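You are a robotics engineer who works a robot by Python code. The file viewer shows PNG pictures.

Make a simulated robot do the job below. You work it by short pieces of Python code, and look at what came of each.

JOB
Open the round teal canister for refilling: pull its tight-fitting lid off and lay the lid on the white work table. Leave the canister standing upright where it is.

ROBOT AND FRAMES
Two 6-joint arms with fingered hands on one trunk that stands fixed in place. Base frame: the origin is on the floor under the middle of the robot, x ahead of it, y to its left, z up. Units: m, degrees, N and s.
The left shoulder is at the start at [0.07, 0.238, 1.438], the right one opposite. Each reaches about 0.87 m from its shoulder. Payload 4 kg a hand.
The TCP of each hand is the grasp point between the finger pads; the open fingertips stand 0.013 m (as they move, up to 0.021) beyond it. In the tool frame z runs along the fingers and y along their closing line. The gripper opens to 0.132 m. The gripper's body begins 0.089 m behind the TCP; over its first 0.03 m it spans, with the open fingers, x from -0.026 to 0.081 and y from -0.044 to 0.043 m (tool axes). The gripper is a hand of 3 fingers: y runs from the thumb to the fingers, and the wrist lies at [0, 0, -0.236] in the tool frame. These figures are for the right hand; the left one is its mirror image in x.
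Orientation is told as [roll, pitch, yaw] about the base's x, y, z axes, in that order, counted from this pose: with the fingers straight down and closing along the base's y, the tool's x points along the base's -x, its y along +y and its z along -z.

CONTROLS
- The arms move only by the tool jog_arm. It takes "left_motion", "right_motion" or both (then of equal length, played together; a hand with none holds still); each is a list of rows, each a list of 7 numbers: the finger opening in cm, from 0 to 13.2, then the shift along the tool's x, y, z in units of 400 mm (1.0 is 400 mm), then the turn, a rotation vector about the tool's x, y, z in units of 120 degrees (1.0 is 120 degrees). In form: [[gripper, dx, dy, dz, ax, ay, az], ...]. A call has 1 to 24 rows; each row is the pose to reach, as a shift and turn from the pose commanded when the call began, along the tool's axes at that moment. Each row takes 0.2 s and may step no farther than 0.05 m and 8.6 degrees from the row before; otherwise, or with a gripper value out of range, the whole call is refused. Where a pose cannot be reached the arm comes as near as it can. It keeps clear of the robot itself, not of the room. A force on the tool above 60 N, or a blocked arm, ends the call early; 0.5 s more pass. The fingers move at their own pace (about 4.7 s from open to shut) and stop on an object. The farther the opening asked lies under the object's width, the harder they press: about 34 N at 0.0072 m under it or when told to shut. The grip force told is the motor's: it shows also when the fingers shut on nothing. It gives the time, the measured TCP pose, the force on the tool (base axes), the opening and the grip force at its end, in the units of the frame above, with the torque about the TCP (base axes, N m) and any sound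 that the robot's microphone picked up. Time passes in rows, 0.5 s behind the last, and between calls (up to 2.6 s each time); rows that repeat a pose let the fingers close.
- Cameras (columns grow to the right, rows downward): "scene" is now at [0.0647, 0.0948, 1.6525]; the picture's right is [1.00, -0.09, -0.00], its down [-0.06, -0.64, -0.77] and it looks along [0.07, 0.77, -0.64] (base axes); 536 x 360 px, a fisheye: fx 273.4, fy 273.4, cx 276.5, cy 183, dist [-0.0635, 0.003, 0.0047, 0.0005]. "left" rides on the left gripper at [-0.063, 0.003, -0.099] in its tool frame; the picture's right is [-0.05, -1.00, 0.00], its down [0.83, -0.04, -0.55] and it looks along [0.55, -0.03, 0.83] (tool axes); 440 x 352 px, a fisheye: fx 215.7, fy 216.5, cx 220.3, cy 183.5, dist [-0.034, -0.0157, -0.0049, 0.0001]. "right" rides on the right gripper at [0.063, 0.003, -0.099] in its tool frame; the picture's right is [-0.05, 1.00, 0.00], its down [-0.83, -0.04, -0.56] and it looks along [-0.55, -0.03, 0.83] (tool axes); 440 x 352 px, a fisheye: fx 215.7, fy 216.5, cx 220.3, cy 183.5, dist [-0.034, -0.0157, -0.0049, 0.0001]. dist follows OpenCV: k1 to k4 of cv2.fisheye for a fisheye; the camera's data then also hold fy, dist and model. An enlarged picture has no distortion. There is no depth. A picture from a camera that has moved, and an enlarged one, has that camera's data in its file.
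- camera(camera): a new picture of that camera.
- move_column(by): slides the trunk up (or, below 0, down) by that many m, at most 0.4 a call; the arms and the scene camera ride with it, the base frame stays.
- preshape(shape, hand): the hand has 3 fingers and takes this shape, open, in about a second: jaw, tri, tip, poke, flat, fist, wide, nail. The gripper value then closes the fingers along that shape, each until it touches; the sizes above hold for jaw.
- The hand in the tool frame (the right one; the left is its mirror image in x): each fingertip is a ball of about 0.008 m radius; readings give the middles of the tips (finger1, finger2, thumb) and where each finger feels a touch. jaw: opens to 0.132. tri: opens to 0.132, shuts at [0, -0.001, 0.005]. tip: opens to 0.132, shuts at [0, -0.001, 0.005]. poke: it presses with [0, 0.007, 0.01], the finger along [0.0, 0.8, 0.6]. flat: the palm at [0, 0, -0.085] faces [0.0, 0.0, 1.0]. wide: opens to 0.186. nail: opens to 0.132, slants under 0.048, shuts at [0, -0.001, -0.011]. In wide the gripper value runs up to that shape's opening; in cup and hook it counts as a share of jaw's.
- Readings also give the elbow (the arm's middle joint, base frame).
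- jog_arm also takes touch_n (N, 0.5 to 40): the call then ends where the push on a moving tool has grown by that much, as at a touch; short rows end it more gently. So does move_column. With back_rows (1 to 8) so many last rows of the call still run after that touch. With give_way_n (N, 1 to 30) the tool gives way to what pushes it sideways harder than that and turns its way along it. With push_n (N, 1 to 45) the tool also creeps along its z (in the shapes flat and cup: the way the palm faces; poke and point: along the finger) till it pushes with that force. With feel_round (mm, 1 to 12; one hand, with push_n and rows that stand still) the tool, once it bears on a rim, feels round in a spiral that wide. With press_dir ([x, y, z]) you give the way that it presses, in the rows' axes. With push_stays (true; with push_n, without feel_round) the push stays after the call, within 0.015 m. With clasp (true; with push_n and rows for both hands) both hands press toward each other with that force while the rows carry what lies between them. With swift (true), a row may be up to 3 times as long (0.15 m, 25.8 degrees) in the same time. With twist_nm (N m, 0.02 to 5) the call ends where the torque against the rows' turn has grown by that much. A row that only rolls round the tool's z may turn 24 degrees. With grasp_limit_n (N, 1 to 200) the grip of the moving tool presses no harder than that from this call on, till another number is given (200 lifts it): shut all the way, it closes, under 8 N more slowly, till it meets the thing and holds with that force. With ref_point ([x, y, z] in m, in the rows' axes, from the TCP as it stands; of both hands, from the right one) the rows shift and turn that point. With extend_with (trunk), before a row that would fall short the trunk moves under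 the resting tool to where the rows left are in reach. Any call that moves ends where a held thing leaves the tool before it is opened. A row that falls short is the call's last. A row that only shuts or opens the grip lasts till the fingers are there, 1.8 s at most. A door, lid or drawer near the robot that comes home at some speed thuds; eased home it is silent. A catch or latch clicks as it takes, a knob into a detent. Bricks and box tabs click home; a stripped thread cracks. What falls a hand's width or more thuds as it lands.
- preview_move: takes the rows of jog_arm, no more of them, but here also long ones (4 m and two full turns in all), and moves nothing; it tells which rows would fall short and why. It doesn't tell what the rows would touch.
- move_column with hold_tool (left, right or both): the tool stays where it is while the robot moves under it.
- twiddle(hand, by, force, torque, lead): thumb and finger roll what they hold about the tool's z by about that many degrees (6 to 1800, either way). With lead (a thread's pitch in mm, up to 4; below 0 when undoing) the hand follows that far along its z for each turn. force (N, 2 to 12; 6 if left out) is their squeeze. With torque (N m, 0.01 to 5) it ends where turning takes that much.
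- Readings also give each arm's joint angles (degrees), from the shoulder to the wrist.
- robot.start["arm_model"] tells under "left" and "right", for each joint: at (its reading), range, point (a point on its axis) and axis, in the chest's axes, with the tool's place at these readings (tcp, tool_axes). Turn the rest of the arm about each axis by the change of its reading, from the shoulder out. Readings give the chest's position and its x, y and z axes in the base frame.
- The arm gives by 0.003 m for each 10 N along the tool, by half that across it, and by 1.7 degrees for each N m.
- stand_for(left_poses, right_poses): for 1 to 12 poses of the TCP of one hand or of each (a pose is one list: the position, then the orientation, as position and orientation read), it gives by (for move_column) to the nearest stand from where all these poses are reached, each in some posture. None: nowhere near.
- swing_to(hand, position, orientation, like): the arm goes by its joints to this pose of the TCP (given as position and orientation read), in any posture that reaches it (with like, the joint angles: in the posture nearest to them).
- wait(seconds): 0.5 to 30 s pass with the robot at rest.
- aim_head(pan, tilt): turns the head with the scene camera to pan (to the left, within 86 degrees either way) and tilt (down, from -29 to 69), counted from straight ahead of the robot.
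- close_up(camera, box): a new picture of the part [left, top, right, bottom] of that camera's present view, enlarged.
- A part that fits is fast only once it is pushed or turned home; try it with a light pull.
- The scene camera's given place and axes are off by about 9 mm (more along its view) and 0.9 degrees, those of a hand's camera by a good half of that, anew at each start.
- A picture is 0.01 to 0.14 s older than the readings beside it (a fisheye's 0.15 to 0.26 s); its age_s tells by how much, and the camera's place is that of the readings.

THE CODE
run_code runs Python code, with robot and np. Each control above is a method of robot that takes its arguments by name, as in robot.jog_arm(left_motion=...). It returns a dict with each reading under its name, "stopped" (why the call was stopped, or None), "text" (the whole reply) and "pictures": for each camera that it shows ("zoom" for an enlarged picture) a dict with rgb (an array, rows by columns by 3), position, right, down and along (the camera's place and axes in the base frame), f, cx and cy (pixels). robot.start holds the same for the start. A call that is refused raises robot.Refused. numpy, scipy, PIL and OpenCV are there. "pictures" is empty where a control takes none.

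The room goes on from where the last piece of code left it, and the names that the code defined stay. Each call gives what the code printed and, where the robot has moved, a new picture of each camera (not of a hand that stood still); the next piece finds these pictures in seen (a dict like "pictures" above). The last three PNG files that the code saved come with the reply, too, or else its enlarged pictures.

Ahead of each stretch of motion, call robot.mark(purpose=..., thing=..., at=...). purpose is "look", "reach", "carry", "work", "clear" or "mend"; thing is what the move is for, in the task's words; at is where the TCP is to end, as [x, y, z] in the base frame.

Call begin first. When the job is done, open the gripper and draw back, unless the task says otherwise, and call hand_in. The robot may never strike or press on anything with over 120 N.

Request:
begin()

```text
The code runs in /workdir/runs/start0.
clock: 0.0
left_position: [0.6569, 0.2371, 1.1584]
left_orientation: [0.0, 0.0, 0.1]
left_wrist_force: [-0.1, -0.5, -0.3]
left_moment: [0.0, -0.02, 0.0]
left_grip_width: 0.132
left_grip_force: 0.0
left_shape: jaw
left_fingertips: [[-0.0128, 0.0742, 0.0055], [0.0124, 0.0741, 0.0046], [-0.0001, -0.0748, 0.0037]]
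left_joint angles: [56.8, 0.0, 0.0, 59.0, 0.0, -115.7, 90.0]
left_elbow: [0.3547, 0.2401, 1.2886]
right_position: [0.6567, -0.2381, 1.1598]
right_orientation: [-0.1, 0.1, -0.1]
right_wrist_force: [0.4, 0.2, 0.0]
right_moment: [0.0, 0.02, -0.05]
right_grip_width: 0.1318
right_grip_force: 0.0
right_shape: jaw
right_fingertips: [[0.0118, 0.0739, 0.0047], [-0.012, 0.0746, 0.0049], [0.0004, -0.0751, 0.0043]]
right_joint angles: [56.9, 0.0, 0.0, 59.0, 0.0, -115.8, -90.0]
right_elbow: [0.3538, -0.2384, 1.2871]
trunk travel left (down, up): [-0.884, 0.056]
chest position: [0.0058, -0.0001, 1.4364]
chest axes: [[1.0, 0.0, -0.0038], [0.0, 1.0, 0.0], [0.0038, 0.0, 1.0]]
head pan, tilt: [84.9, 39.6]
at 0 s; pictures: scene, right, left
```

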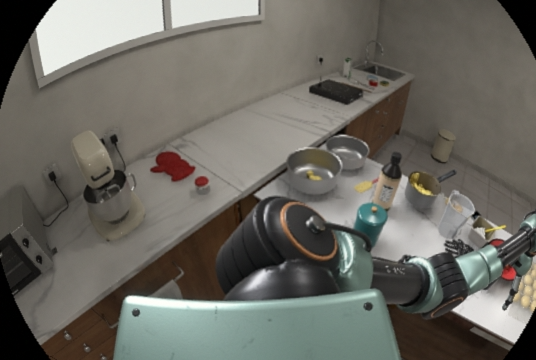

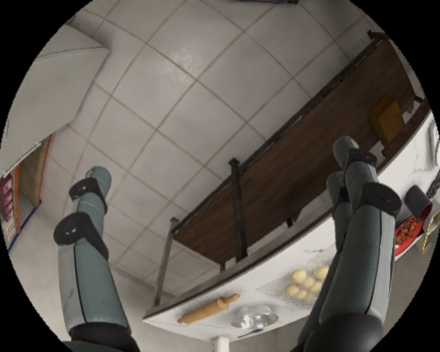

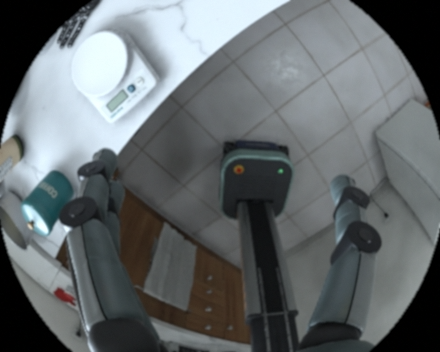

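```python
import numpy as np
from PIL import Image
s=robot.start
print(s.keys())
for k,p in s['pictures'].items():
    print(k,{a:b for a,b in p.items() if a!='rgb'})
print(s['arm_model'])
r=robot.camera(camera='scene')
Image.fromarray(r['pictures']['scene']['rgb']).resize((1608,1080),Image.LANCZOS).save('a.png')
r=robot.close_up(camera='scene',box=[310,150,460,270])
Image.fromarray(r['pictures']['zoom']['rgb']).save('b.png')
print({a:b for a,b in r['pictures']['zoom'].items() if a!='rgb'})
```

```text
dict_keys(['stopped', 'text', 'clock', 'left_position', 'left_orientation', 'left_wrist_force', 'left_moment', 'left_grip_width', 'left_grip_force', 'left_shape', 'left_fingertips', 'left_joint angles', 'left_elbow', 'right_position', 'right_orientation', 'right_wrist_force', 'right_moment', 'right_grip_width', 'right_grip_force', 'right_shape', 'right_fingertips', 'right_joint angles', 'right_elbow', 'trunk travel left (down, up)', 'chest position', 'chest axes', 'head pan, tilt', 'pictures', 'arm_model'])
scene {'position': array([0.0647, 0.0948, 1.6525]), 'right': array([ 0.9961, -0.0881, -0.0038]), 'down': array([-0.0592, -0.6351, -0.7702]), 'along': array([ 0.0654,  0.7674, -0.6378]), 'f': 273.4, 'cx': 276.5, 'cy': 183.0, 'fy': 273.4, 'dist': array([-0.0635,  0.003 ,  0.0047,  0.0005]), 'model': 'fisheye', 'age_s': 0.198}
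right {'position': array([ 0.5936, -0.2342,  1.2588]), 'right': array([5.110e-02, 9.987e-01, 2.000e-04]), 'down': array([ 0.8309, -0.0426,  0.5546]), 'along': array([ 0.554 , -0.0282, -0.8321]), 'f': 215.7, 'cx': 220.3, 'cy': 183.5, 'fy': 216.5, 'dist': array([-0.034 , -0.0157, -0.0049,  0.0001]), 'model': 'fisheye', 'age_s': 0.216}
left {'position': array([0.721 , 0.2404, 1.2569]), 'right': array([ 5.150e-02, -9.986e-01, -5.000e-04]), 'down': array([-0.8299, -0.0431,  0.5563]), 'along': array([-0.5556, -0.0283, -0.831 ]), 'f': 215.7, 'cx': 220.3, 'cy': 183.5, 'fy': 216.5, 'dist': array([-0.034 , -0.0157, -0.0049,  0.0001]), 'model': 'fisheye', 'age_s': 0.204}
{'left': {'at': [56.8, 0.01, 0.0, 59.01, 0.0, -115.65, 90.01], 'range': [[-66.0, 170.0], [-23.0, 147.0], [0.0, 0.0], [2.0, 144.0], [-164.0, 164.0], [-115.0, 115.0], [-172.0, 172.0]], 'point': [[0.0645, 0.1678, 0.0007], [0.0645, 0.2376, 0.0007], [0.1451, 0.2376, -0.0516], [0.3496, 0.2377, -0.1487], [0.4535, 0.2377, -0.1313], [0.6462, 0.2377, -0.0372], [0.6466, 0.2377, -0.0922]], 'axis': [[0.0, -1.0, 0.0], [0.5444, 0.0, 0.8388], [0.0, 0.0, 0.0], [0.0001, -1.0, -0.0001], [-0.8986, -0.0001, -0.4388], [0.0001, -1.0, 0.0], [-0.0066, 0.0, 1.0]], 'slides': [False, False, False, False, False, False, False], 'tcp': [0.6478, 0.2377, -0.2735], 'tool_axes': [[-1.0, -0.0002, -0.0066], [-0.0002, 1.0, 0.0], [0.0066, 0.0, -1.0]]}, 'right': {'at': [56.89, 0.0, 0.0, 59.04, -0.02, -115.77, -90.01], 'range': [[-66.0, 170.0], [-23.0, 147.0], [0.0, 0.0], [2.0, 144.0], [-164.0, 164.0], [-115.0, 115.0], [-172.0, 172.0]], 'point': [[0.0645, -0.1679, 0.0007], [0.0645, -0.2377, 0.0007], [0.1452, -0.2377, -0.0515], [0.3499, -0.2377, -0.1483], [0.4537, -0.2377, -0.1306], [0.6462, -0.2377, -0.0361], [0.6466, -0.2377, -0.0911]], 'axis': [[0.0, -1.0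, 0.0], [-0.543, 0.0, -0.8397], [0.0, 0.0, 0.0], [0.0, -1.0, -0.0001], [0.8977, 0.0, 0.4407], [-0.0001, -1.0, 0.0002], [0.0066, -0.0002, -1.0]], 'slides': [False, False, False, False, False, False, False], 'tcp': [0.6478, -0.2377, -0.2724], 'tool_axes': [[-1.0, 0.0, -0.0066], [0.0, 1.0, -0.0002], [0.0066, -0.0002, -1.0]]}}
{'position': array([0.0647, 0.0948, 1.6525]), 'right': array([ 0.9961, -0.0881, -0.0038]), 'down': array([-0.0592, -0.6351, -0.7702]), 'along': array([ 0.0654,  0.7674, -0.6378]), 'f': 712.2, 'cx': -88.4, 'cy': 173.3, 'age_s': 0.198}
at 0 s; pictures: a.png, b.png
```

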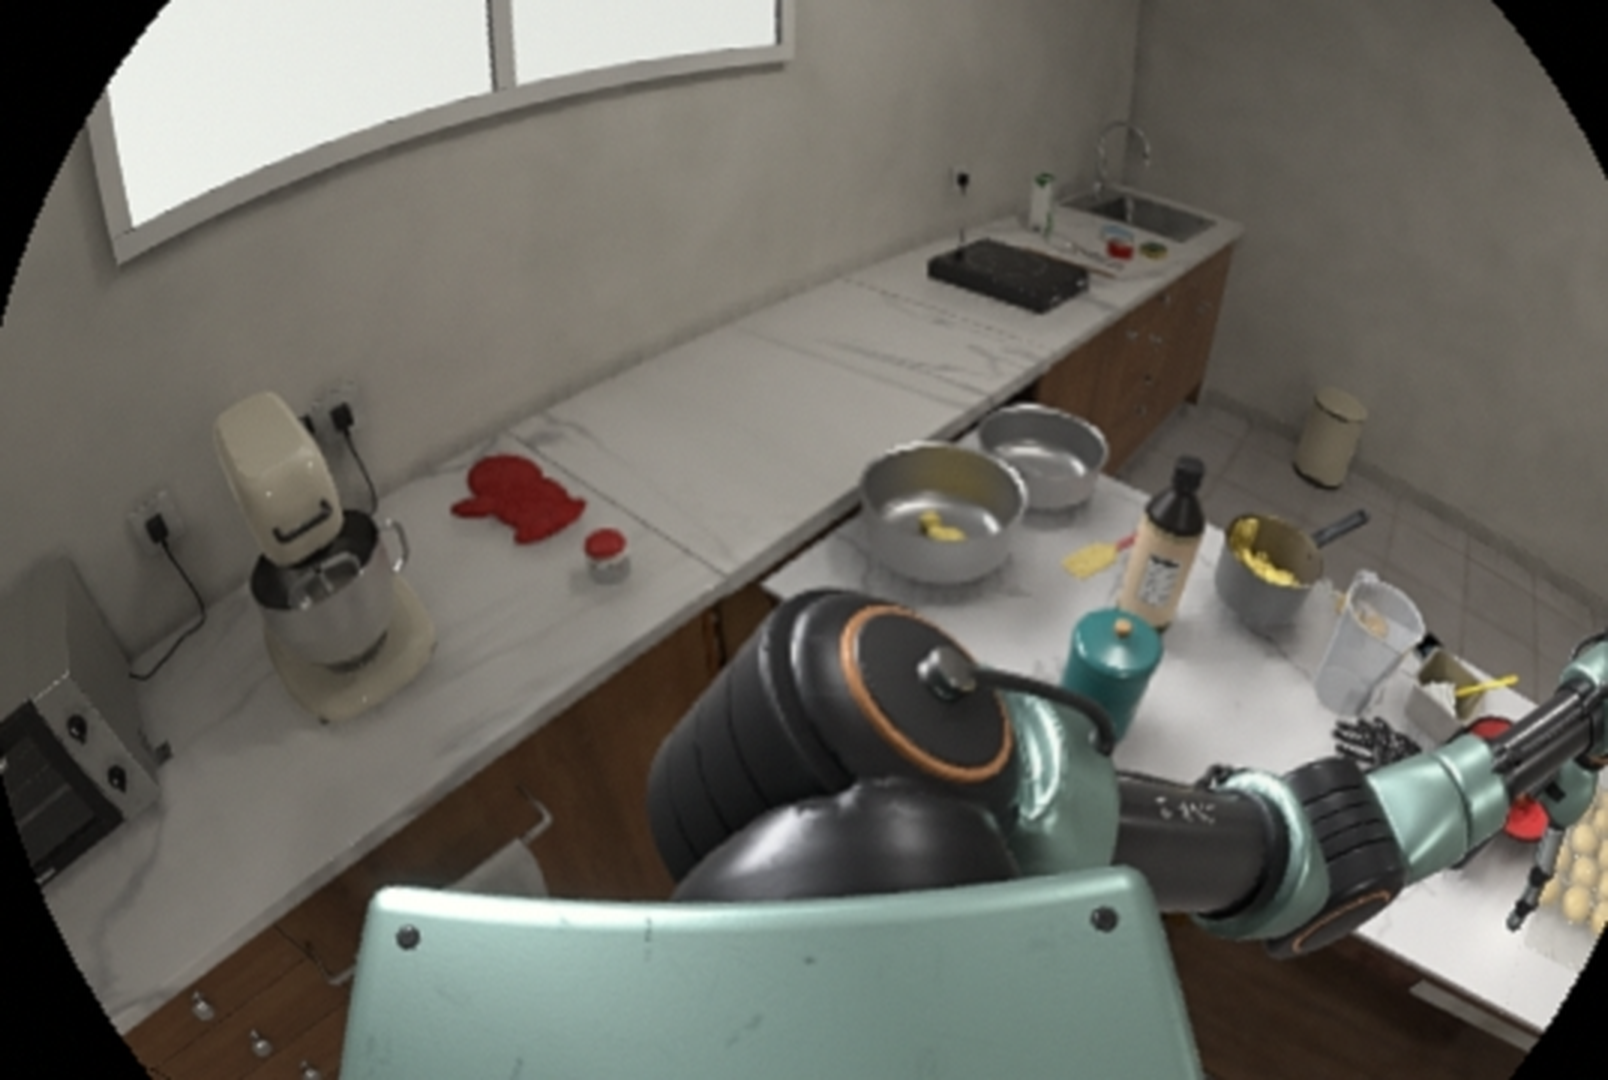

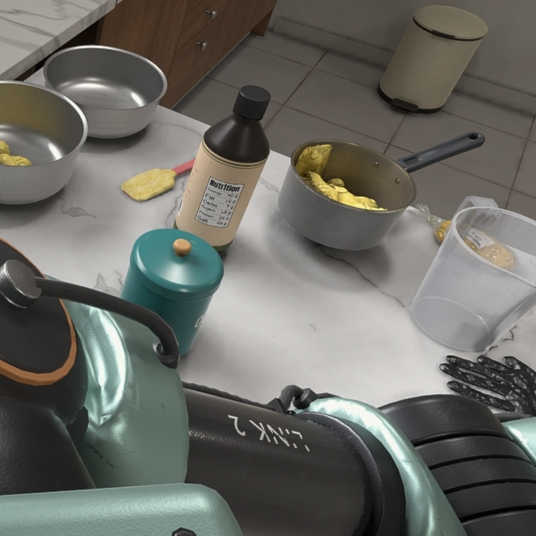

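```python
import cv2
def info(p): return {a:b for a,b in p.items() if a!='rgb'}
zs=robot.close_up(camera='scene',box=[342,192,402,252])['pictures']['zoom']
Image.fromarray(zs['rgb']).save('a.png'); print(info(zs),zs['rgb'].shape)
zl=robot.close_up(camera='left',box=[0,155,100,255])['pictures']['zoom']
Image.fromarray(zl['rgb']).save('b.png'); print(info(zl),zl['rgb'].shape)
l0=robot.camera(camera='left')['pictures']['left']
Image.fromarray(l0['rgb']).resize((1320,1056),Image.LANCZOS).save('c.png')
```

```text
{'position': array([0.0647, 0.0948, 1.6525]), 'right': array([ 0.9961, -0.0881, -0.0038]), 'down': array([-0.0592, -0.6351, -0.7702]), 'along': array([ 0.0654,  0.7674, -0.6378]), 'f': 1969.8, 'cx': -483.4, 'cy': -45.5, 'age_s': 0.198} (536, 536, 3)
{'position': array([0.721 , 0.2404, 1.2569]), 'right': array([ 5.150e-02, -9.986e-01, -5.000e-04]), 'down': array([-0.8299, -0.0431,  0.5563]), 'along': array([-0.5556, -0.0283, -0.831 ]), 'f': 183.0, 'cx': 392.3, 'cy': 47.3, 'age_s': 0.204} (440, 440, 3)
at 0 s; pictures: a.png, b.png, c.png
```

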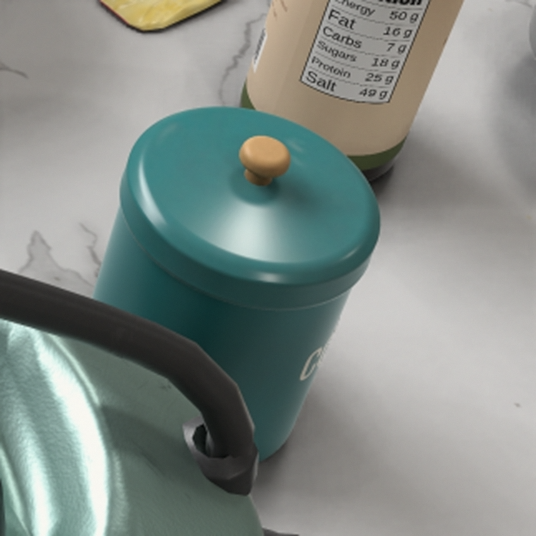

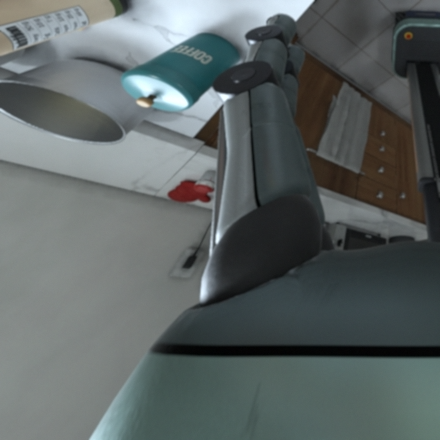

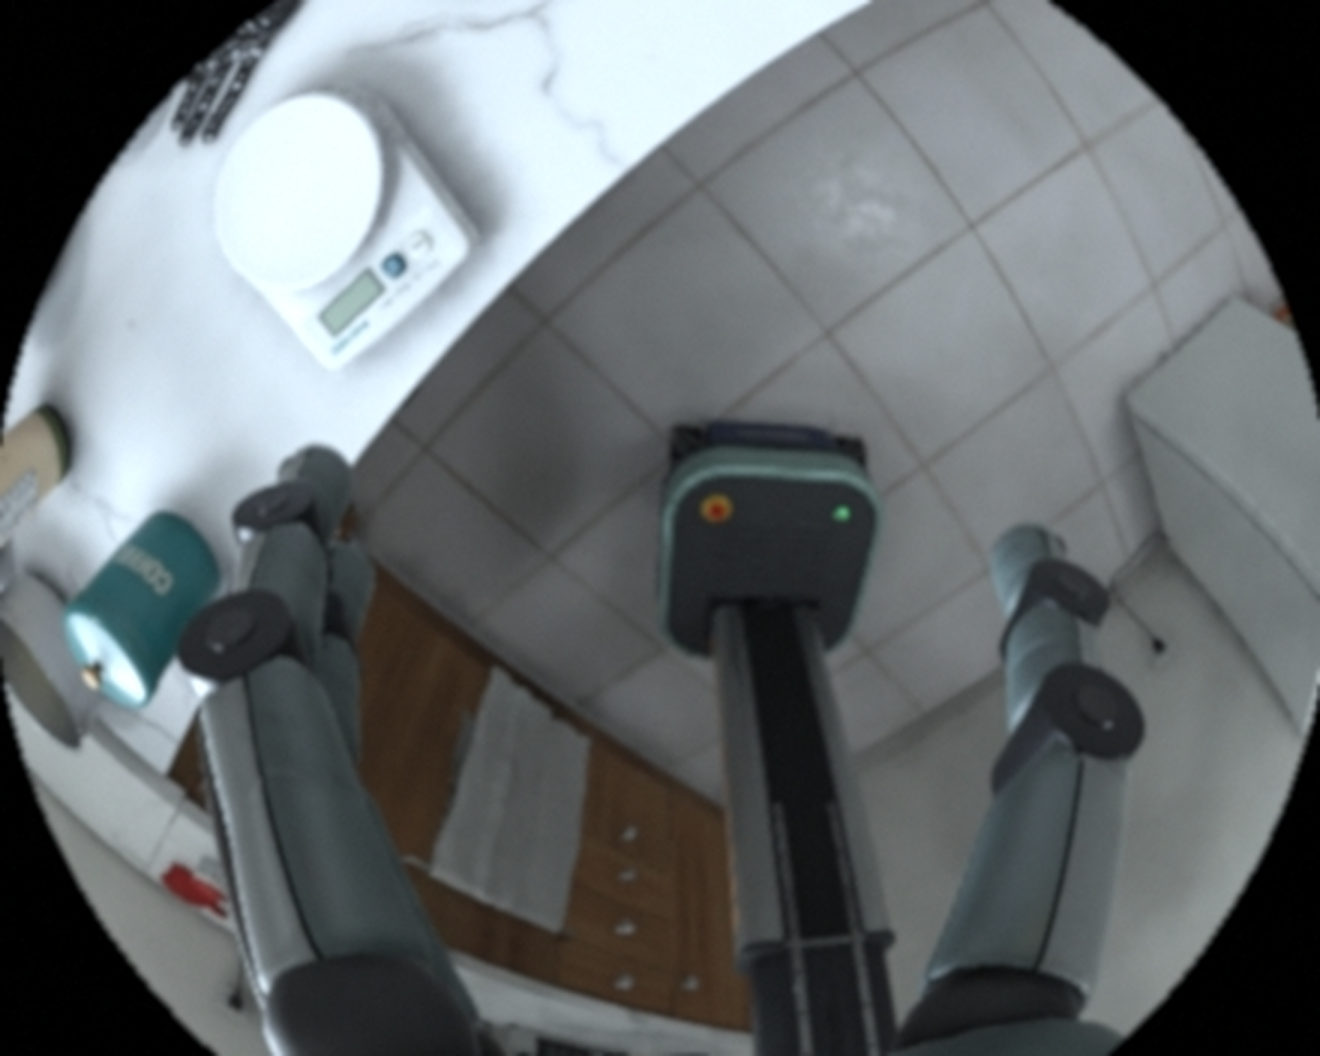

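```python
def ray(p,u,v):
    if p.get('model')=='fisheye':
        K=np.array([[p['f'],0,p['cx']],[0,p['fy'],p['cy']],[0,0,1.]])
        xd=(u-p['cx'])/p['f']; yd=(v-p['cy'])/p['fy']; td=np.hypot(xd,yd); k=p['dist']
        th=td
        for i in range(30):
            f=th*(1+k[0]*th**2+k[1]*th**4+k[2]*th**6+k[3]*th**8)-td
            df=1+3*k[0]*th**2+5*k[1]*th**4+7*k[2]*th**6+9*k[3]*th**8
            th-=f/df
        d=np.array([np.sin(th)*xd/max(td,1e-9),np.sin(th)*yd/max(td,1e-9),np.cos(th)])
    else:
        d=np.array([(u-p['cx'])/p['f'],(v-p['cy'])/p.get('fy',p['f']),1.])
    d=d[0]*np.array(p['right'])+d[1]*np.array(p['down'])+d[2]*np.array(p['along'])
    return np.array(p['position']),d/np.linalg.norm(d)
def proj(p,X):
    X=np.atleast_2d(X)-np.array(p['position'])
    c=np.stack([X@np.array(p['right']),X@np.array(p['down']),X@np.array(p['along'])],1)
    if p.get('model')=='fisheye':
        r=np.hypot(c[:,0],c[:,1]); th=np.arctan2(r,c[:,2]); k=p['dist']
        td=th*(1+k[0]*th**2+k[1]*th**4+k[2]*th**6+k[3]*th**8)
        return np.stack([p['cx']+p['f']*td*c[:,0]/r,p['cy']+p['fy']*td*c[:,1]/r],1)
    return np.stack([p['cx']+p['f']*c[:,0]/c[:,2],p['cy']+p.get('fy',p['f'])*c[:,1]/c[:,2]],1)
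def tri(*rays):
    A=np.zeros((3,3));b=np.zeros(3)
    for o,d in rays:
        M=np.eye(3)-np.outer(d,d);A+=M;b+=M@o
    X=np.linalg.solve(A,b)
    return X,[np.linalg.norm(np.cross(X-o,d)) for o,d in rays]
def onz(p,u,v,z):
    o,d=ray(p,u,v); return o+d*(z-o[2])/d[2]
s0=robot.camera(camera='scene')['pictures']['scene']
r0=robot.camera(camera='right')['pictures']['right']
zl=robot.close_up(camera='left',box=[15,168,85,238])['pictures']['zoom']
Image.fromarray(zl['rgb']).resize((880,880),Image.LANCZOS).save('b.png'); print(info(zl),zl['rgb'].shape)
print(tri(ray(zs,265,156),ray(l0,90/3,678/3)))
Image.fromarray(r0['rgb']).resize((1320,1056),Image.LANCZOS).save('c.png')
```

```text
{'position': array([0.721 , 0.2404, 1.2569]), 'right': array([ 5.150e-02, -9.986e-01, -5.000e-04]), 'down': array([-0.8299, -0.0431,  0.5563]), 'along': array([-0.5556, -0.0283, -0.831 ]), 'f': 465.6, 'cx': 786.0, 'cy': 143.8, 'age_s': 0.204} (440, 440, 3)
(array([0.43760925, 0.66471754, 1.04233438]), [np.float64(0.0011341309857637732), np.float64(0.0011341309857637815)])
at 0 s; pictures: b.png, c.png
```

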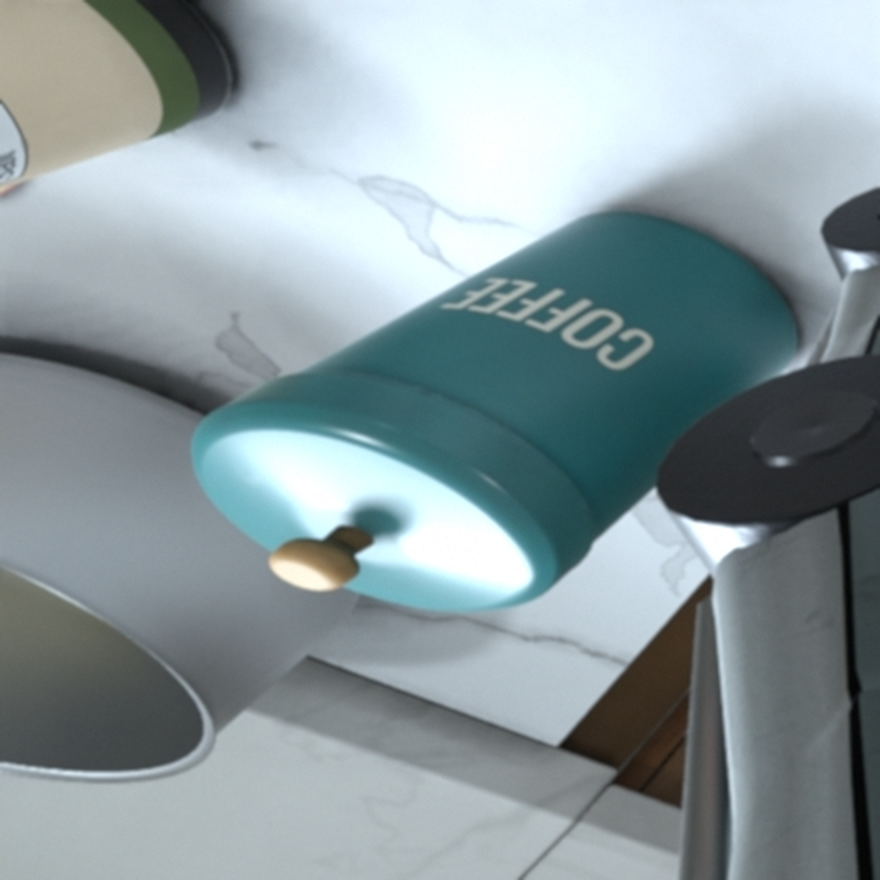

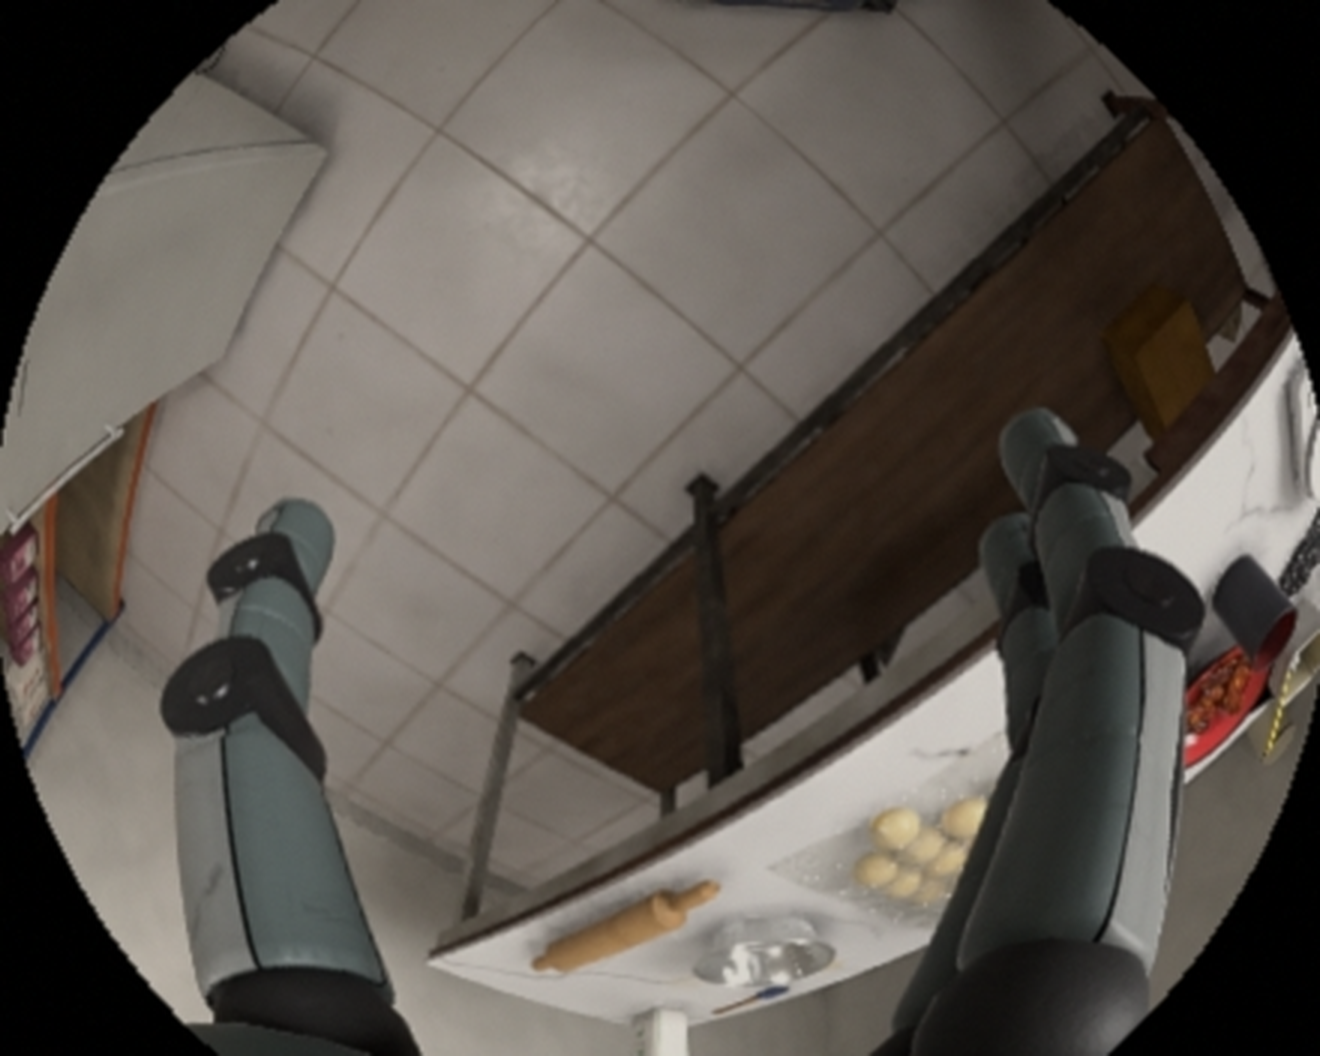

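```python
print(tri(ray(zs,265,156),ray(zl,314/2,565/2)))
robot.mark(purpose='look',thing='round teal canister',at=robot.start['left_position'])
r=robot.aim_head(pan=35,tilt=42)
print(r['text'])
s1=robot.camera(camera='scene')['pictures']['scene']; print(info(s1))
Image.fromarray(s1['rgb']).resize((1608,1080),Image.LANCZOS).save('a.png')
u,v=proj(s1,[0.438,0.665,0.97])[0]
zs1=robot.close_up(camera='scene',box=[int(u-35),int(v-35),int(u+35),int(v+35)])['pictures']['zoom']
Image.fromarray(zs1['rgb']).resize((1072,1072),Image.LANCZOS).save('b.png')
```

```text
(array([0.43773523, 0.66482461, 1.04098636]), [np.float64(0.00023596204827706988), np.float64(0.00023596204827718722)])
clock: 1.6
left_position: [0.6566, 0.2373, 1.1583]
left_orientation: [0.0, 0.0, 0.1]
left_wrist_force: [-0.6, -0.2, -0.3]
left_moment: [0.0, -0.02, 0.02]
left_grip_width: 0.132
left_grip_force: 0.1
left_shape: jaw
left_fingertips: [[-0.0128, 0.0742, 0.0055], [0.0124, 0.0741, 0.0046], [-0.0001, -0.0748, 0.0037]]
left_joint angles: [56.8, 0.0, 0.0, 59.0, 0.0, -115.7, 90.0]
left_elbow: [0.3547, 0.2401, 1.2886]
right_position: [0.6565, -0.2378, 1.1597]
right_orientation: [-0.1, 0.1, -0.1]
right_wrist_force: [0.4, -0.2, 0.5]
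right_moment: [0.03, 0.02, -0.01]
right_grip_width: 0.1318
right_grip_force: 0.0
right_shape: jaw
right_fingertips: [[0.0118, 0.0739, 0.0047], [-0.012, 0.0746, 0.0049], [0.0004, -0.0751, 0.0043]]
right_joint angles: [56.9, 0.0, 0.0, 59.0, 0.0, -115.8, -90.0]
right_elbow: [0.356, -0.2374, 1.288]
trunk travel left (down, up): [-0.884, 0.056]
chest position: [0.0058, -0.0001, 1.4364]
chest axes: [[1.0, 0.0, -0.0039], [0.0, 1.0, 0.0], [0.0039, 0.0, 1.0]]
head pan, tilt: [35.1, 41.9]
{'position': array([0.1326, 0.0536, 1.6485]), 'right': array([ 0.5748, -0.8183, -0.0022]), 'down': array([-0.5496, -0.3841, -0.7419]), 'along': array([ 0.6063,  0.4276, -0.6705]), 'f': 273.4, 'cx': 276.5, 'cy': 183.0, 'fy': 273.4, 'dist': array([-0.0635,  0.003 ,  0.0047,  0.0005]), 'model': 'fisheye', 'age_s': 0.185}
at 2 s; pictures: scene, a.png, b.png
```

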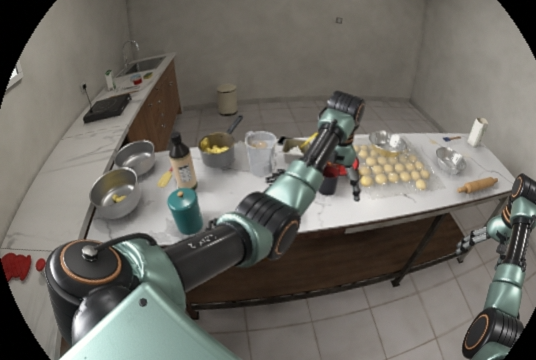

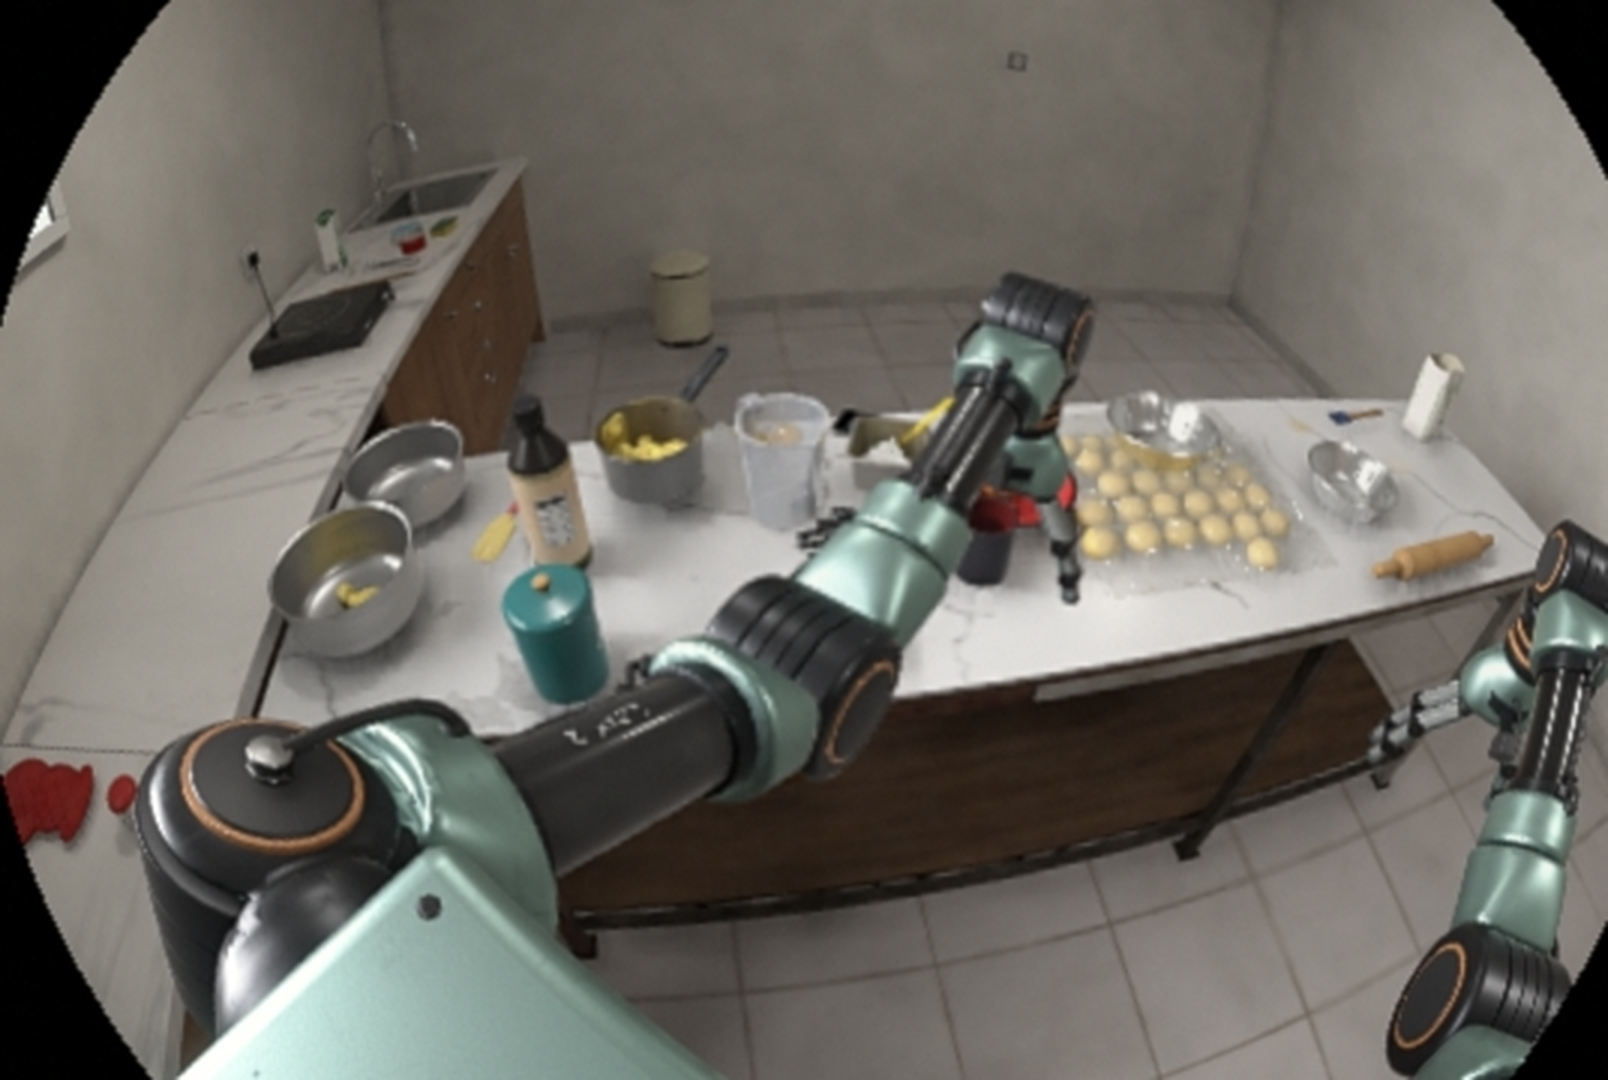

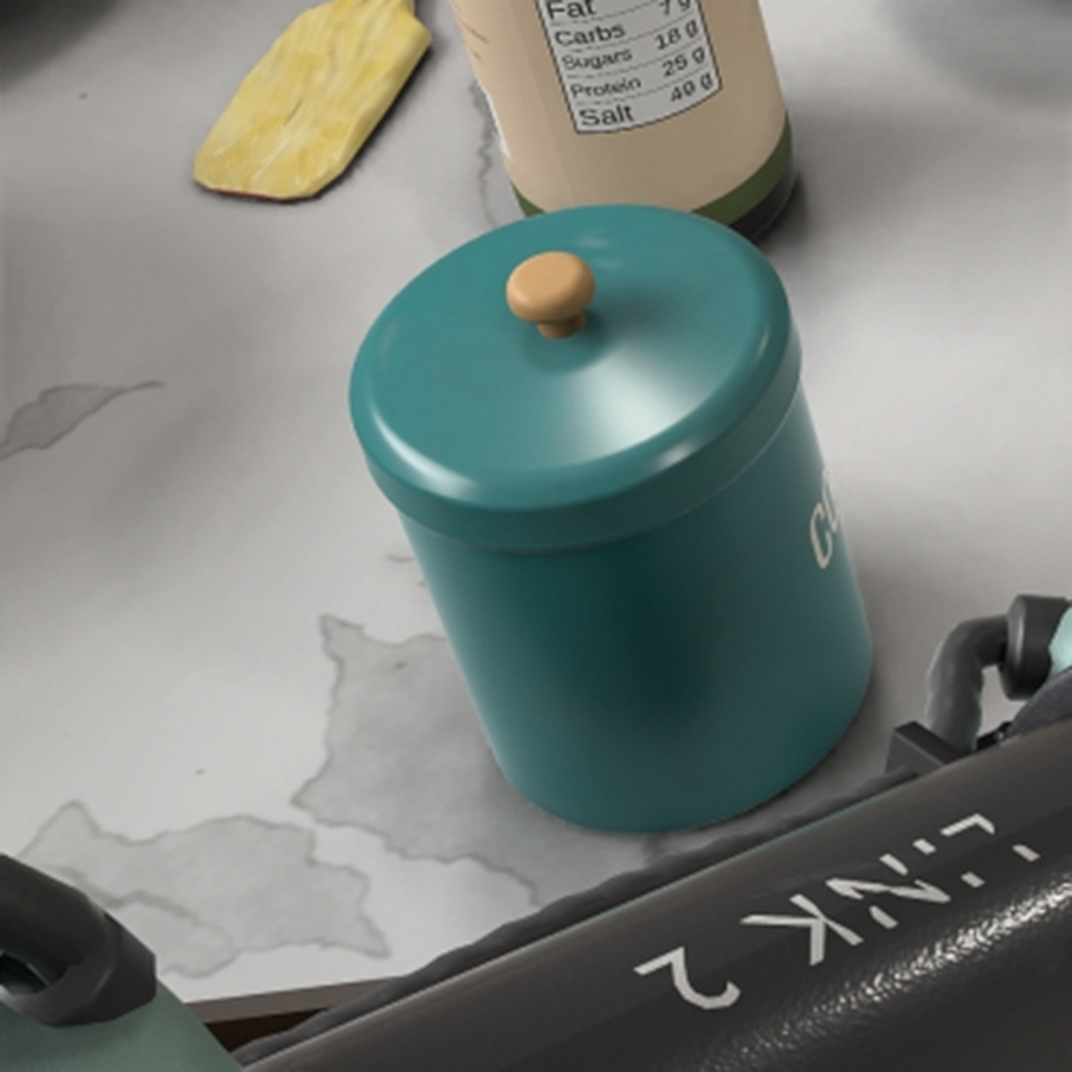

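```python
from scipy.optimize import least_squares
K,res=tri(ray(zs,265,156),ray(zl,314/2,565/2),ray(zs1,551/2,287/2)); print(K,res)
def circ(c,r,z,n=720):
    t=np.linspace(0,2*np.pi,n); return np.stack([c[0]+r*np.cos(t),c[1]+r*np.sin(t),np.full(n,z)],1)
def cres(p,pts,c,r,z): return [np.linalg.norm(onz(p,u,v,z)[:2]-c[:2])-r for u,v in pts]
bot1=np.array([(510,778),(560,816),(640,832),(720,818),(800,778),(850,728),(871,680)])/2
botl=np.array([(600,213),(650,215),(700,234),(750,267),(790,310)])/2
sk1=np.array([(400,510),(450,538),(520,550),(600,540),(680,513),(750,463),(795,395)])/2
skl=np.array([(300,374),(360,371),(430,389),(500,425),(560,477),(590,525)])/2
sk0=np.array([(130,228),(170,272),(230,302),(290,309),(340,294)])
f=least_squares(lambda x: cres(zs1,bot1,K,x[0],x[1])+cres(zl,botl,K,x[0],x[1]),[0.05,0.87]);print('bottom',f.x,np.round(f.fun,4))
f2=least_squares(lambda x: cres(zs1,sk1,K,x[0],x[1])+cres(zl,skl,K,x[0],x[1])+cres(zs,sk0,K,x[0],x[1]),[0.05,1.0]);print('skirt',f2.x,np.round(f2.fun,4))
ZT=f.x[1]
def topmap(p,z,x0=0.1,x1=1.2,y0=-0.1,y1=1.1,s=800):
    xs=np.arange(x1,x0,-1/s); ys=np.arange(y1,y0,-1/s)
    X,Y=np.meshgrid(xs,ys,indexing='ij'); P=np.stack([X.ravel(),Y.ravel(),np.full(X.size,z)],1)
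    uv=proj(p,P).astype(np.float32)
    im=cv2.remap(p['rgb'],uv[:,0].reshape(X.shape),uv[:,1].reshape(X.shape),cv2.INTER_CUBIC).copy()
    for x in np.arange(np.ceil(x0*10)/10,x1,0.1):
        r=int((x1-x)*s); cv2.line(im,(0,r),(im.shape[1],r),(255,0,0),1); cv2.putText(im,'x%.1f'%x,(2,r-2),0,0.5,(255,255,0))
    for y in np.arange(np.ceil(y0*10)/10,y1,0.1):
        c=int((y1-y)*s); cv2.line(im,(c,0),(c,im.shape[0]),(255,0,0),1); cv2.putText(im,'y%.1f'%y,(c+2,12),0,0.5,(255,255,0))
    return im
Image.fromarray(topmap(s1,ZT)).save('a.png');Image.fromarray(topmap(l0,ZT)).save('b.png');Image.fromarray(topmap(s0,ZT)).save('c.png')
print('knob d',88/2/zs1['f']*((K-zs1['position'])@zs1['along']))
print('bottle top',tri(ray(s0,1189/3,464/3),ray(s1,527/3,403/3)))
```

```text
[0.44203702 0.66188523 1.04519213] [np.float64(0.006152527777677145), np.float64(0.002552742919349877), np.float64(0.007855427302161924)]
bottom [0.04604927 0.88451244] [ 0.0003 -0.0055 -0.0088 -0.0085 -0.0039  0.0016  0.0062  0.0033  0.0032
  0.0024  0.003   0.0068]
skirt [0.04858996 1.00182228] [-0.003  -0.0071 -0.0096 -0.01   -0.0064 -0.0012  0.0058  0.0023  0.0031
  0.0028  0.0012  0.0002  0.0039  0.0083  0.0056  0.0035  0.0013 -0.0005]
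knob d 0.02179622397516428
bottle top (array([0.66587892, 0.96639714, 1.05625632]), [np.float64(0.007722689140946788), np.float64(0.007722689140946776)])
at 2 s; pictures: a.png, b.png, c.png
```

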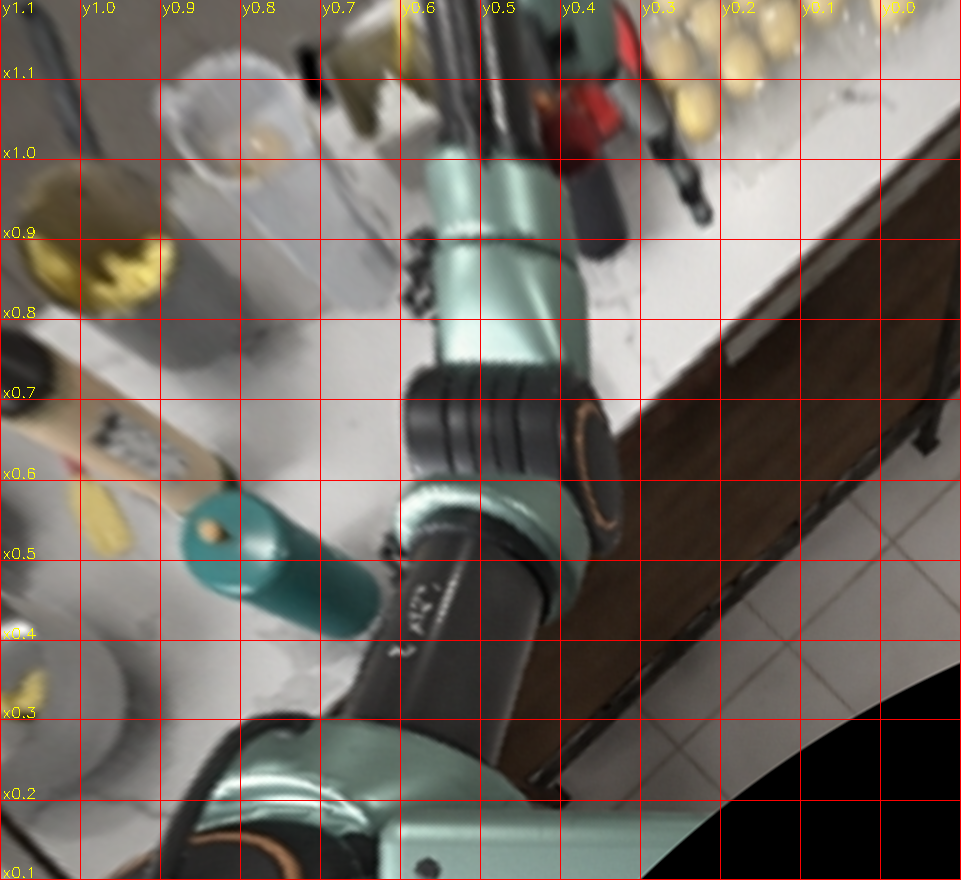

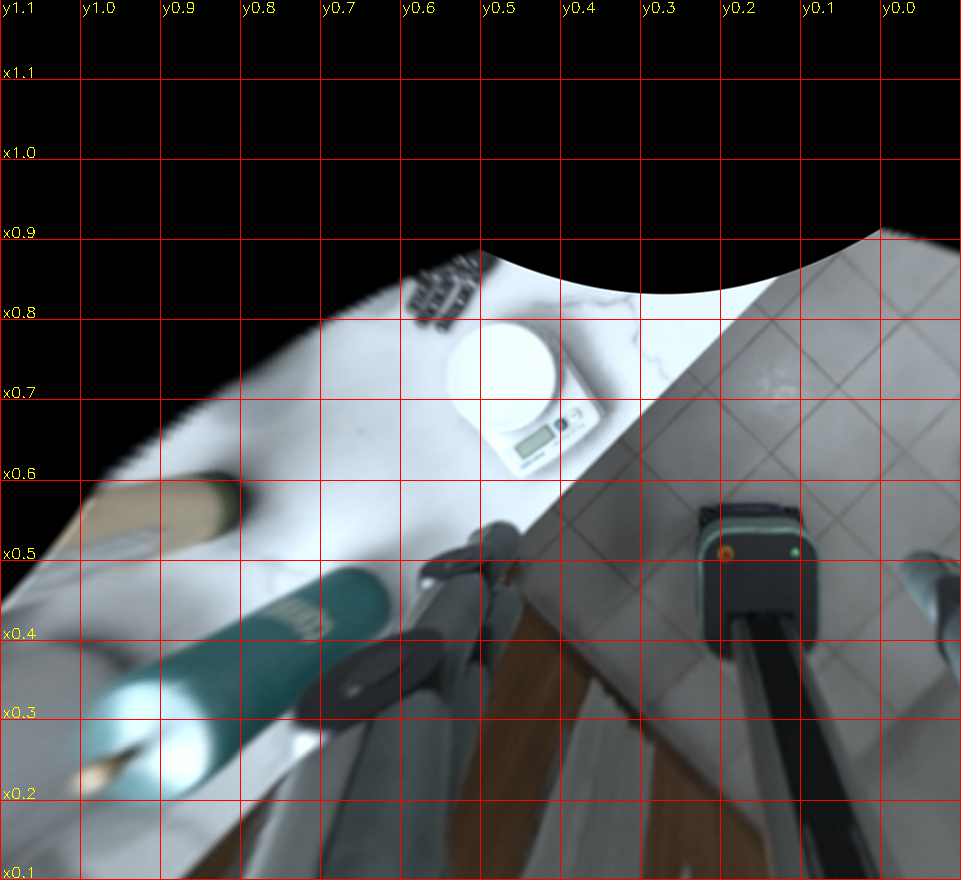

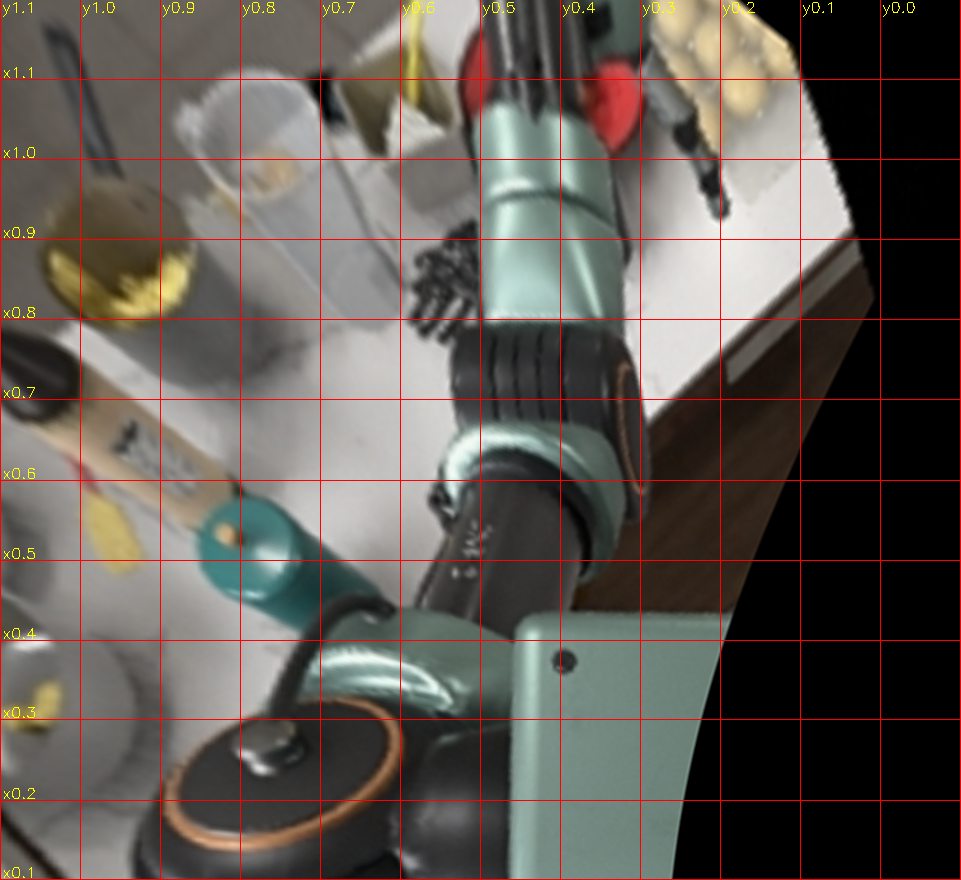

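```python
from scipy.spatial.transform import Rotation as Rot, Slerp
R0=np.diag([-1.,1,-1])
def o2R(o): return Rot.from_euler('xyz',o,degrees=True).as_matrix()@R0
def R2o(R): return Rot.from_matrix(R@R0.T).as_euler('xyz',degrees=True)
AM=robot.start['arm_model']
CH=np.array(r['chest position']); CA=np.array(r['chest axes']).T
def fk(h,q,dz=0):
    m=AM[h]; R=np.eye(3); t=np.zeros(3); pts=[]
    for i in range(7):
        a=np.array(m['axis'][i]); p=np.array(m['point'][i]); pts.append(R@p+t)
        if np.linalg.norm(a)<.5: continue
        Ri=Rot.from_rotvec(a/np.linalg.norm(a)*np.radians(q[i]-m['at'][i])).as_matrix()
        t=t+R@(p-Ri@p); R=R@Ri
    c=CH+[0,0,dz]
    return CA@(R@np.array(m['tcp'])+t)+c, CA@R@np.array(m['tool_axes']).T, np.array(pts)@CA.T+c
idx=[0,1,3,4,5,6]
def ik(h,P,R,q0,dz=0):
    rg=np.array(AM[h]['range'])[idx]
    def full(x): q=np.zeros(7); q[idx]=x; return q
    def f(x):
        p,Rr,_=fk(h,full(x),dz); return np.r_[p-P,0.2*Rot.from_matrix(Rr@R.T).as_rotvec()]
    s=least_squares(f,np.clip(np.array(q0,float)[idx],rg[:,0]+.01,rg[:,1]-.01),bounds=(rg[:,0],rg[:,1]),xtol=1e-10,ftol=1e-12,gtol=1e-14)
    return full(s.x),np.linalg.norm(s.fun)
print(fk('left',r['left_joint angles'])[0])
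for dz in (0,-0.05,-0.1,-0.15):
  for P in ([.44,.665,1.12],[.44,.665,1.04],[.545,.57,.92]):
    q,e=ik('left',np.array(P),o2R([0,0,30]),r['left_joint angles'],dz); print(dz,P,np.round(q),round(e,4))
print(robot.stand_for(left_poses=[[.44,.665,1.12,0,0,30],[.44,.665,1.04,0,0,30],[.545,.57,.92,0,0,30]])['text'])
for o in ([0,-90,68],[0,-70,68],[0,-90,90]):
    try: print(robot.stand_for(right_poses=[[.44,.665,.95]+o])['text'])
    except Exception as e: print(e)
```

```text
[0.65230515 0.23748856 1.16032115]
0 [0.44, 0.665, 1.12] [  25.   62.    0.   64.   54. -101.   97.] 0.0
0 [0.44, 0.665, 1.04] [ 23.  56.   0.  57.  50. -92.  93.] 0.0
0 [0.545, 0.57, 0.92] [ 53.  31.   0.  11.  19. -68.  87.] 0.0035
-0.05 [0.44, 0.665, 1.12] [  30.   64.    0.   66.   55. -107.   98.] 0.0
-0.05 [0.44, 0.665, 1.04] [ 24.  60.   0.  62.  53. -98.  96.] 0.0
-0.05 [0.545, 0.57, 0.92] [ 43.  34.   0.  36.  24. -85.  93.] 0.0
-0.1 [0.44, 0.665, 1.12] [  37.   64.    0.   66.   52. -114.   97.] 0.0
-0.1 [0.44, 0.665, 1.04] [  27.   63.    0.   65.   55. -104.   97.] 0.0
-0.1 [0.545, 0.57, 0.92] [ 41.  37.   0.  47.  27. -94.  96.] 0.0
-0.15 [0.44, 0.665, 1.12] [  37.   69.    0.   71.   58. -115.  100.] 0.0143
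-0.15 [0.44, 0.665, 1.04] [  32.   64.    0.   66.   54. -110.   97.] 0.0
-0.15 [0.545, 0.57, 0.92] [  42.   39.    0.   54.   28. -101.   98.] 0.0
by: -0.2
by: None
by: None
by: None
at 2 s; pictures: scene
```

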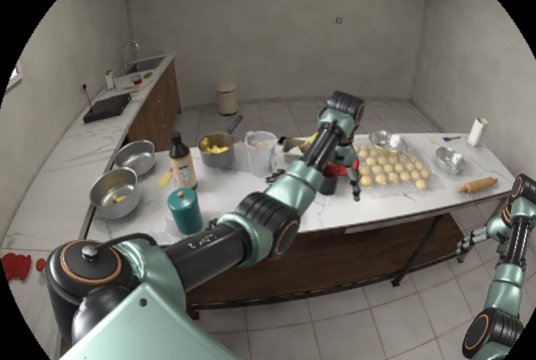

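```python
last=r
def pose(h): return np.array(last[h+'_position']),o2R(last[h+'_orientation'])
def rows_for(h,poses,grips):
    p0,Ra=pose(h); out=[]
    if np.isscalar(grips): grips=[grips]*len(poses)
    for (p,R),g in zip(poses,grips):
        out.append([float(g)]+list(Ra.T@(np.array(p)-p0)/0.4)+list(np.degrees(Rot.from_matrix(Ra.T@R).as_rotvec())/120))
    return [[float(x) for x in row] for row in out]
def ease(n):
    t=np.arange(1,n+1)/n; return 3*t**2-2*t**3
def line(h,P,R,n,s=None):
    p0,Ra=pose(h); rv=Rot.from_matrix(Ra.T@R).as_rotvec()
    return [(p0+(np.array(P)-p0)*a,Ra@Rot.from_rotvec(rv*a).as_matrix()) for a in (ease(n) if s is None else s)]
def show(r,hs=('left',)):
    print('stopped:',r['stopped'])
    for l in r['text'].split('\n'):
        if (l.startswith('right') and 'right' not in hs) or (l.startswith('left') and 'left' not in hs) or l.startswith(('chest axes','head','trunk')): continue
        print(l)
RK=o2R([0,0,30])
rows=rows_for('left',line('left',[.44,.663,1.11],RK,16),5.0)
pv=robot.preview_move(left_motion=rows); print(pv['text'])
```

```text
left hand would fall short: row 2, 3, 4, 5, 6, 7, 8, 9, 10, 11, 12, 13, 14, 15, 16 (row 2: joint 5 at its end (1 is at the shoulder); short by 0.014 m and 1.0 degrees; another posture of the arm reaches the last pose; with extend_with the robot looks for a place from which the rows are in reach)
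left fingertips at the last pose, as now bent (base frame): [[0.412, 0.734, 1.107], [0.392, 0.722, 1.107], [0.476, 0.599, 1.108]]
at 2 s; pictures: scene
```

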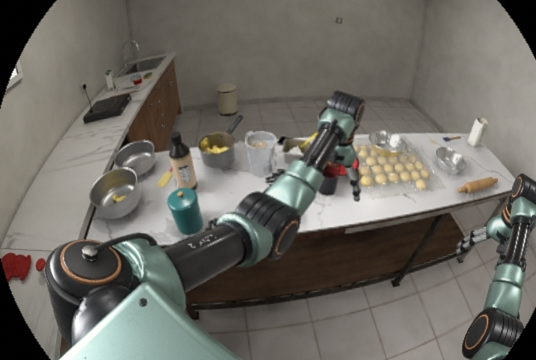

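```python
def chk(h,poses,dz=None):
    q=last[h+'_joint angles']
    if dz is None: dz=last['chest position'][2]-CH[2]
    for p,R in poses:
        q,e=ik(h,p,R,q,dz); print(np.round(p,3),np.round(q),round(e,4))
n=16
base=line('left',[.44,.663,1.11],RK,n)
t=np.arange(1,n+1)/n
poses=[(p,Rot.from_rotvec(np.radians(-12*np.sin(np.pi*a))*np.array([-0.3,0.95,0])).as_matrix()@R) for (p,R),a in zip(base,t)]
chk('left',poses)
rows=rows_for('left',poses,5.0)
pv=robot.preview_move(left_motion=rows); print(pv['text'])
```

```text
[0.654 0.242 1.158] [  55.    0.    0.   62.   -1. -115.   90.] 0.0
[0.647 0.256 1.156] [  52.    2.    0.   68.   -0. -115.   90.] 0.0011
[0.637 0.277 1.154] [  48.    4.    0.   74.    1. -115.   91.] 0.0039
[0.623 0.304 1.151] [  44.    8.    0.   80.    5. -115.   92.] 0.0057
[0.606 0.336 1.147] [  40.   14.    0.   86.   10. -115.   94.] 0.0053
[0.588 0.372 1.143] [  36.   20.    0.   90.   17. -115.   98.] 0.0015
[0.569 0.41  1.139] [  32.   28.    0.   92.   25. -113.  102.] 0.0
[0.548 0.45  1.134] [  28.   37.    0.   93.   33. -110.  106.] 0.0
[0.528 0.49  1.13 ] [  24.   45.    0.   93.   42. -105.  109.] 0.0
[0.509 0.528 1.125] [ 20.  53.   0.  91.  50. -99. 110.] 0.0
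[0.49  0.564 1.121] [ 16.  60.   0.  87.  56. -95. 110.] 0.0
[0.474 0.596 1.118] [ 14.  64.   0.  83.  61. -92. 109.] 0.0
[0.46  0.624 1.114] [ 14.  66.   0.  78.  63. -92. 106.] 0.0
[0.449 0.645 1.112] [ 16.  65.   0.  73.  62. -94. 103.] 0.0
[0.442 0.658 1.111] [ 20.  64.   0.  68.  59. -97. 100.] 0.0
[0.44  0.663 1.11 ] [  24.   61.    0.   64.   54. -100.   97.] 0.0
left hand would fall short: row 3, 4, 5, 6, 7, 8, 9 (row 3: joint 5 at its end (1 is at the shoulder); short by 0.025 m and 2.0 degrees; another posture of the arm reaches the last pose; with extend_with the robot looks for a place from which the rows are in reach)
left fingertips at the last pose, as now bent (base frame): [[0.412, 0.734, 1.107], [0.392, 0.722, 1.107], [0.476, 0.599, 1.108]]
at 2 s; pictures: scene
```

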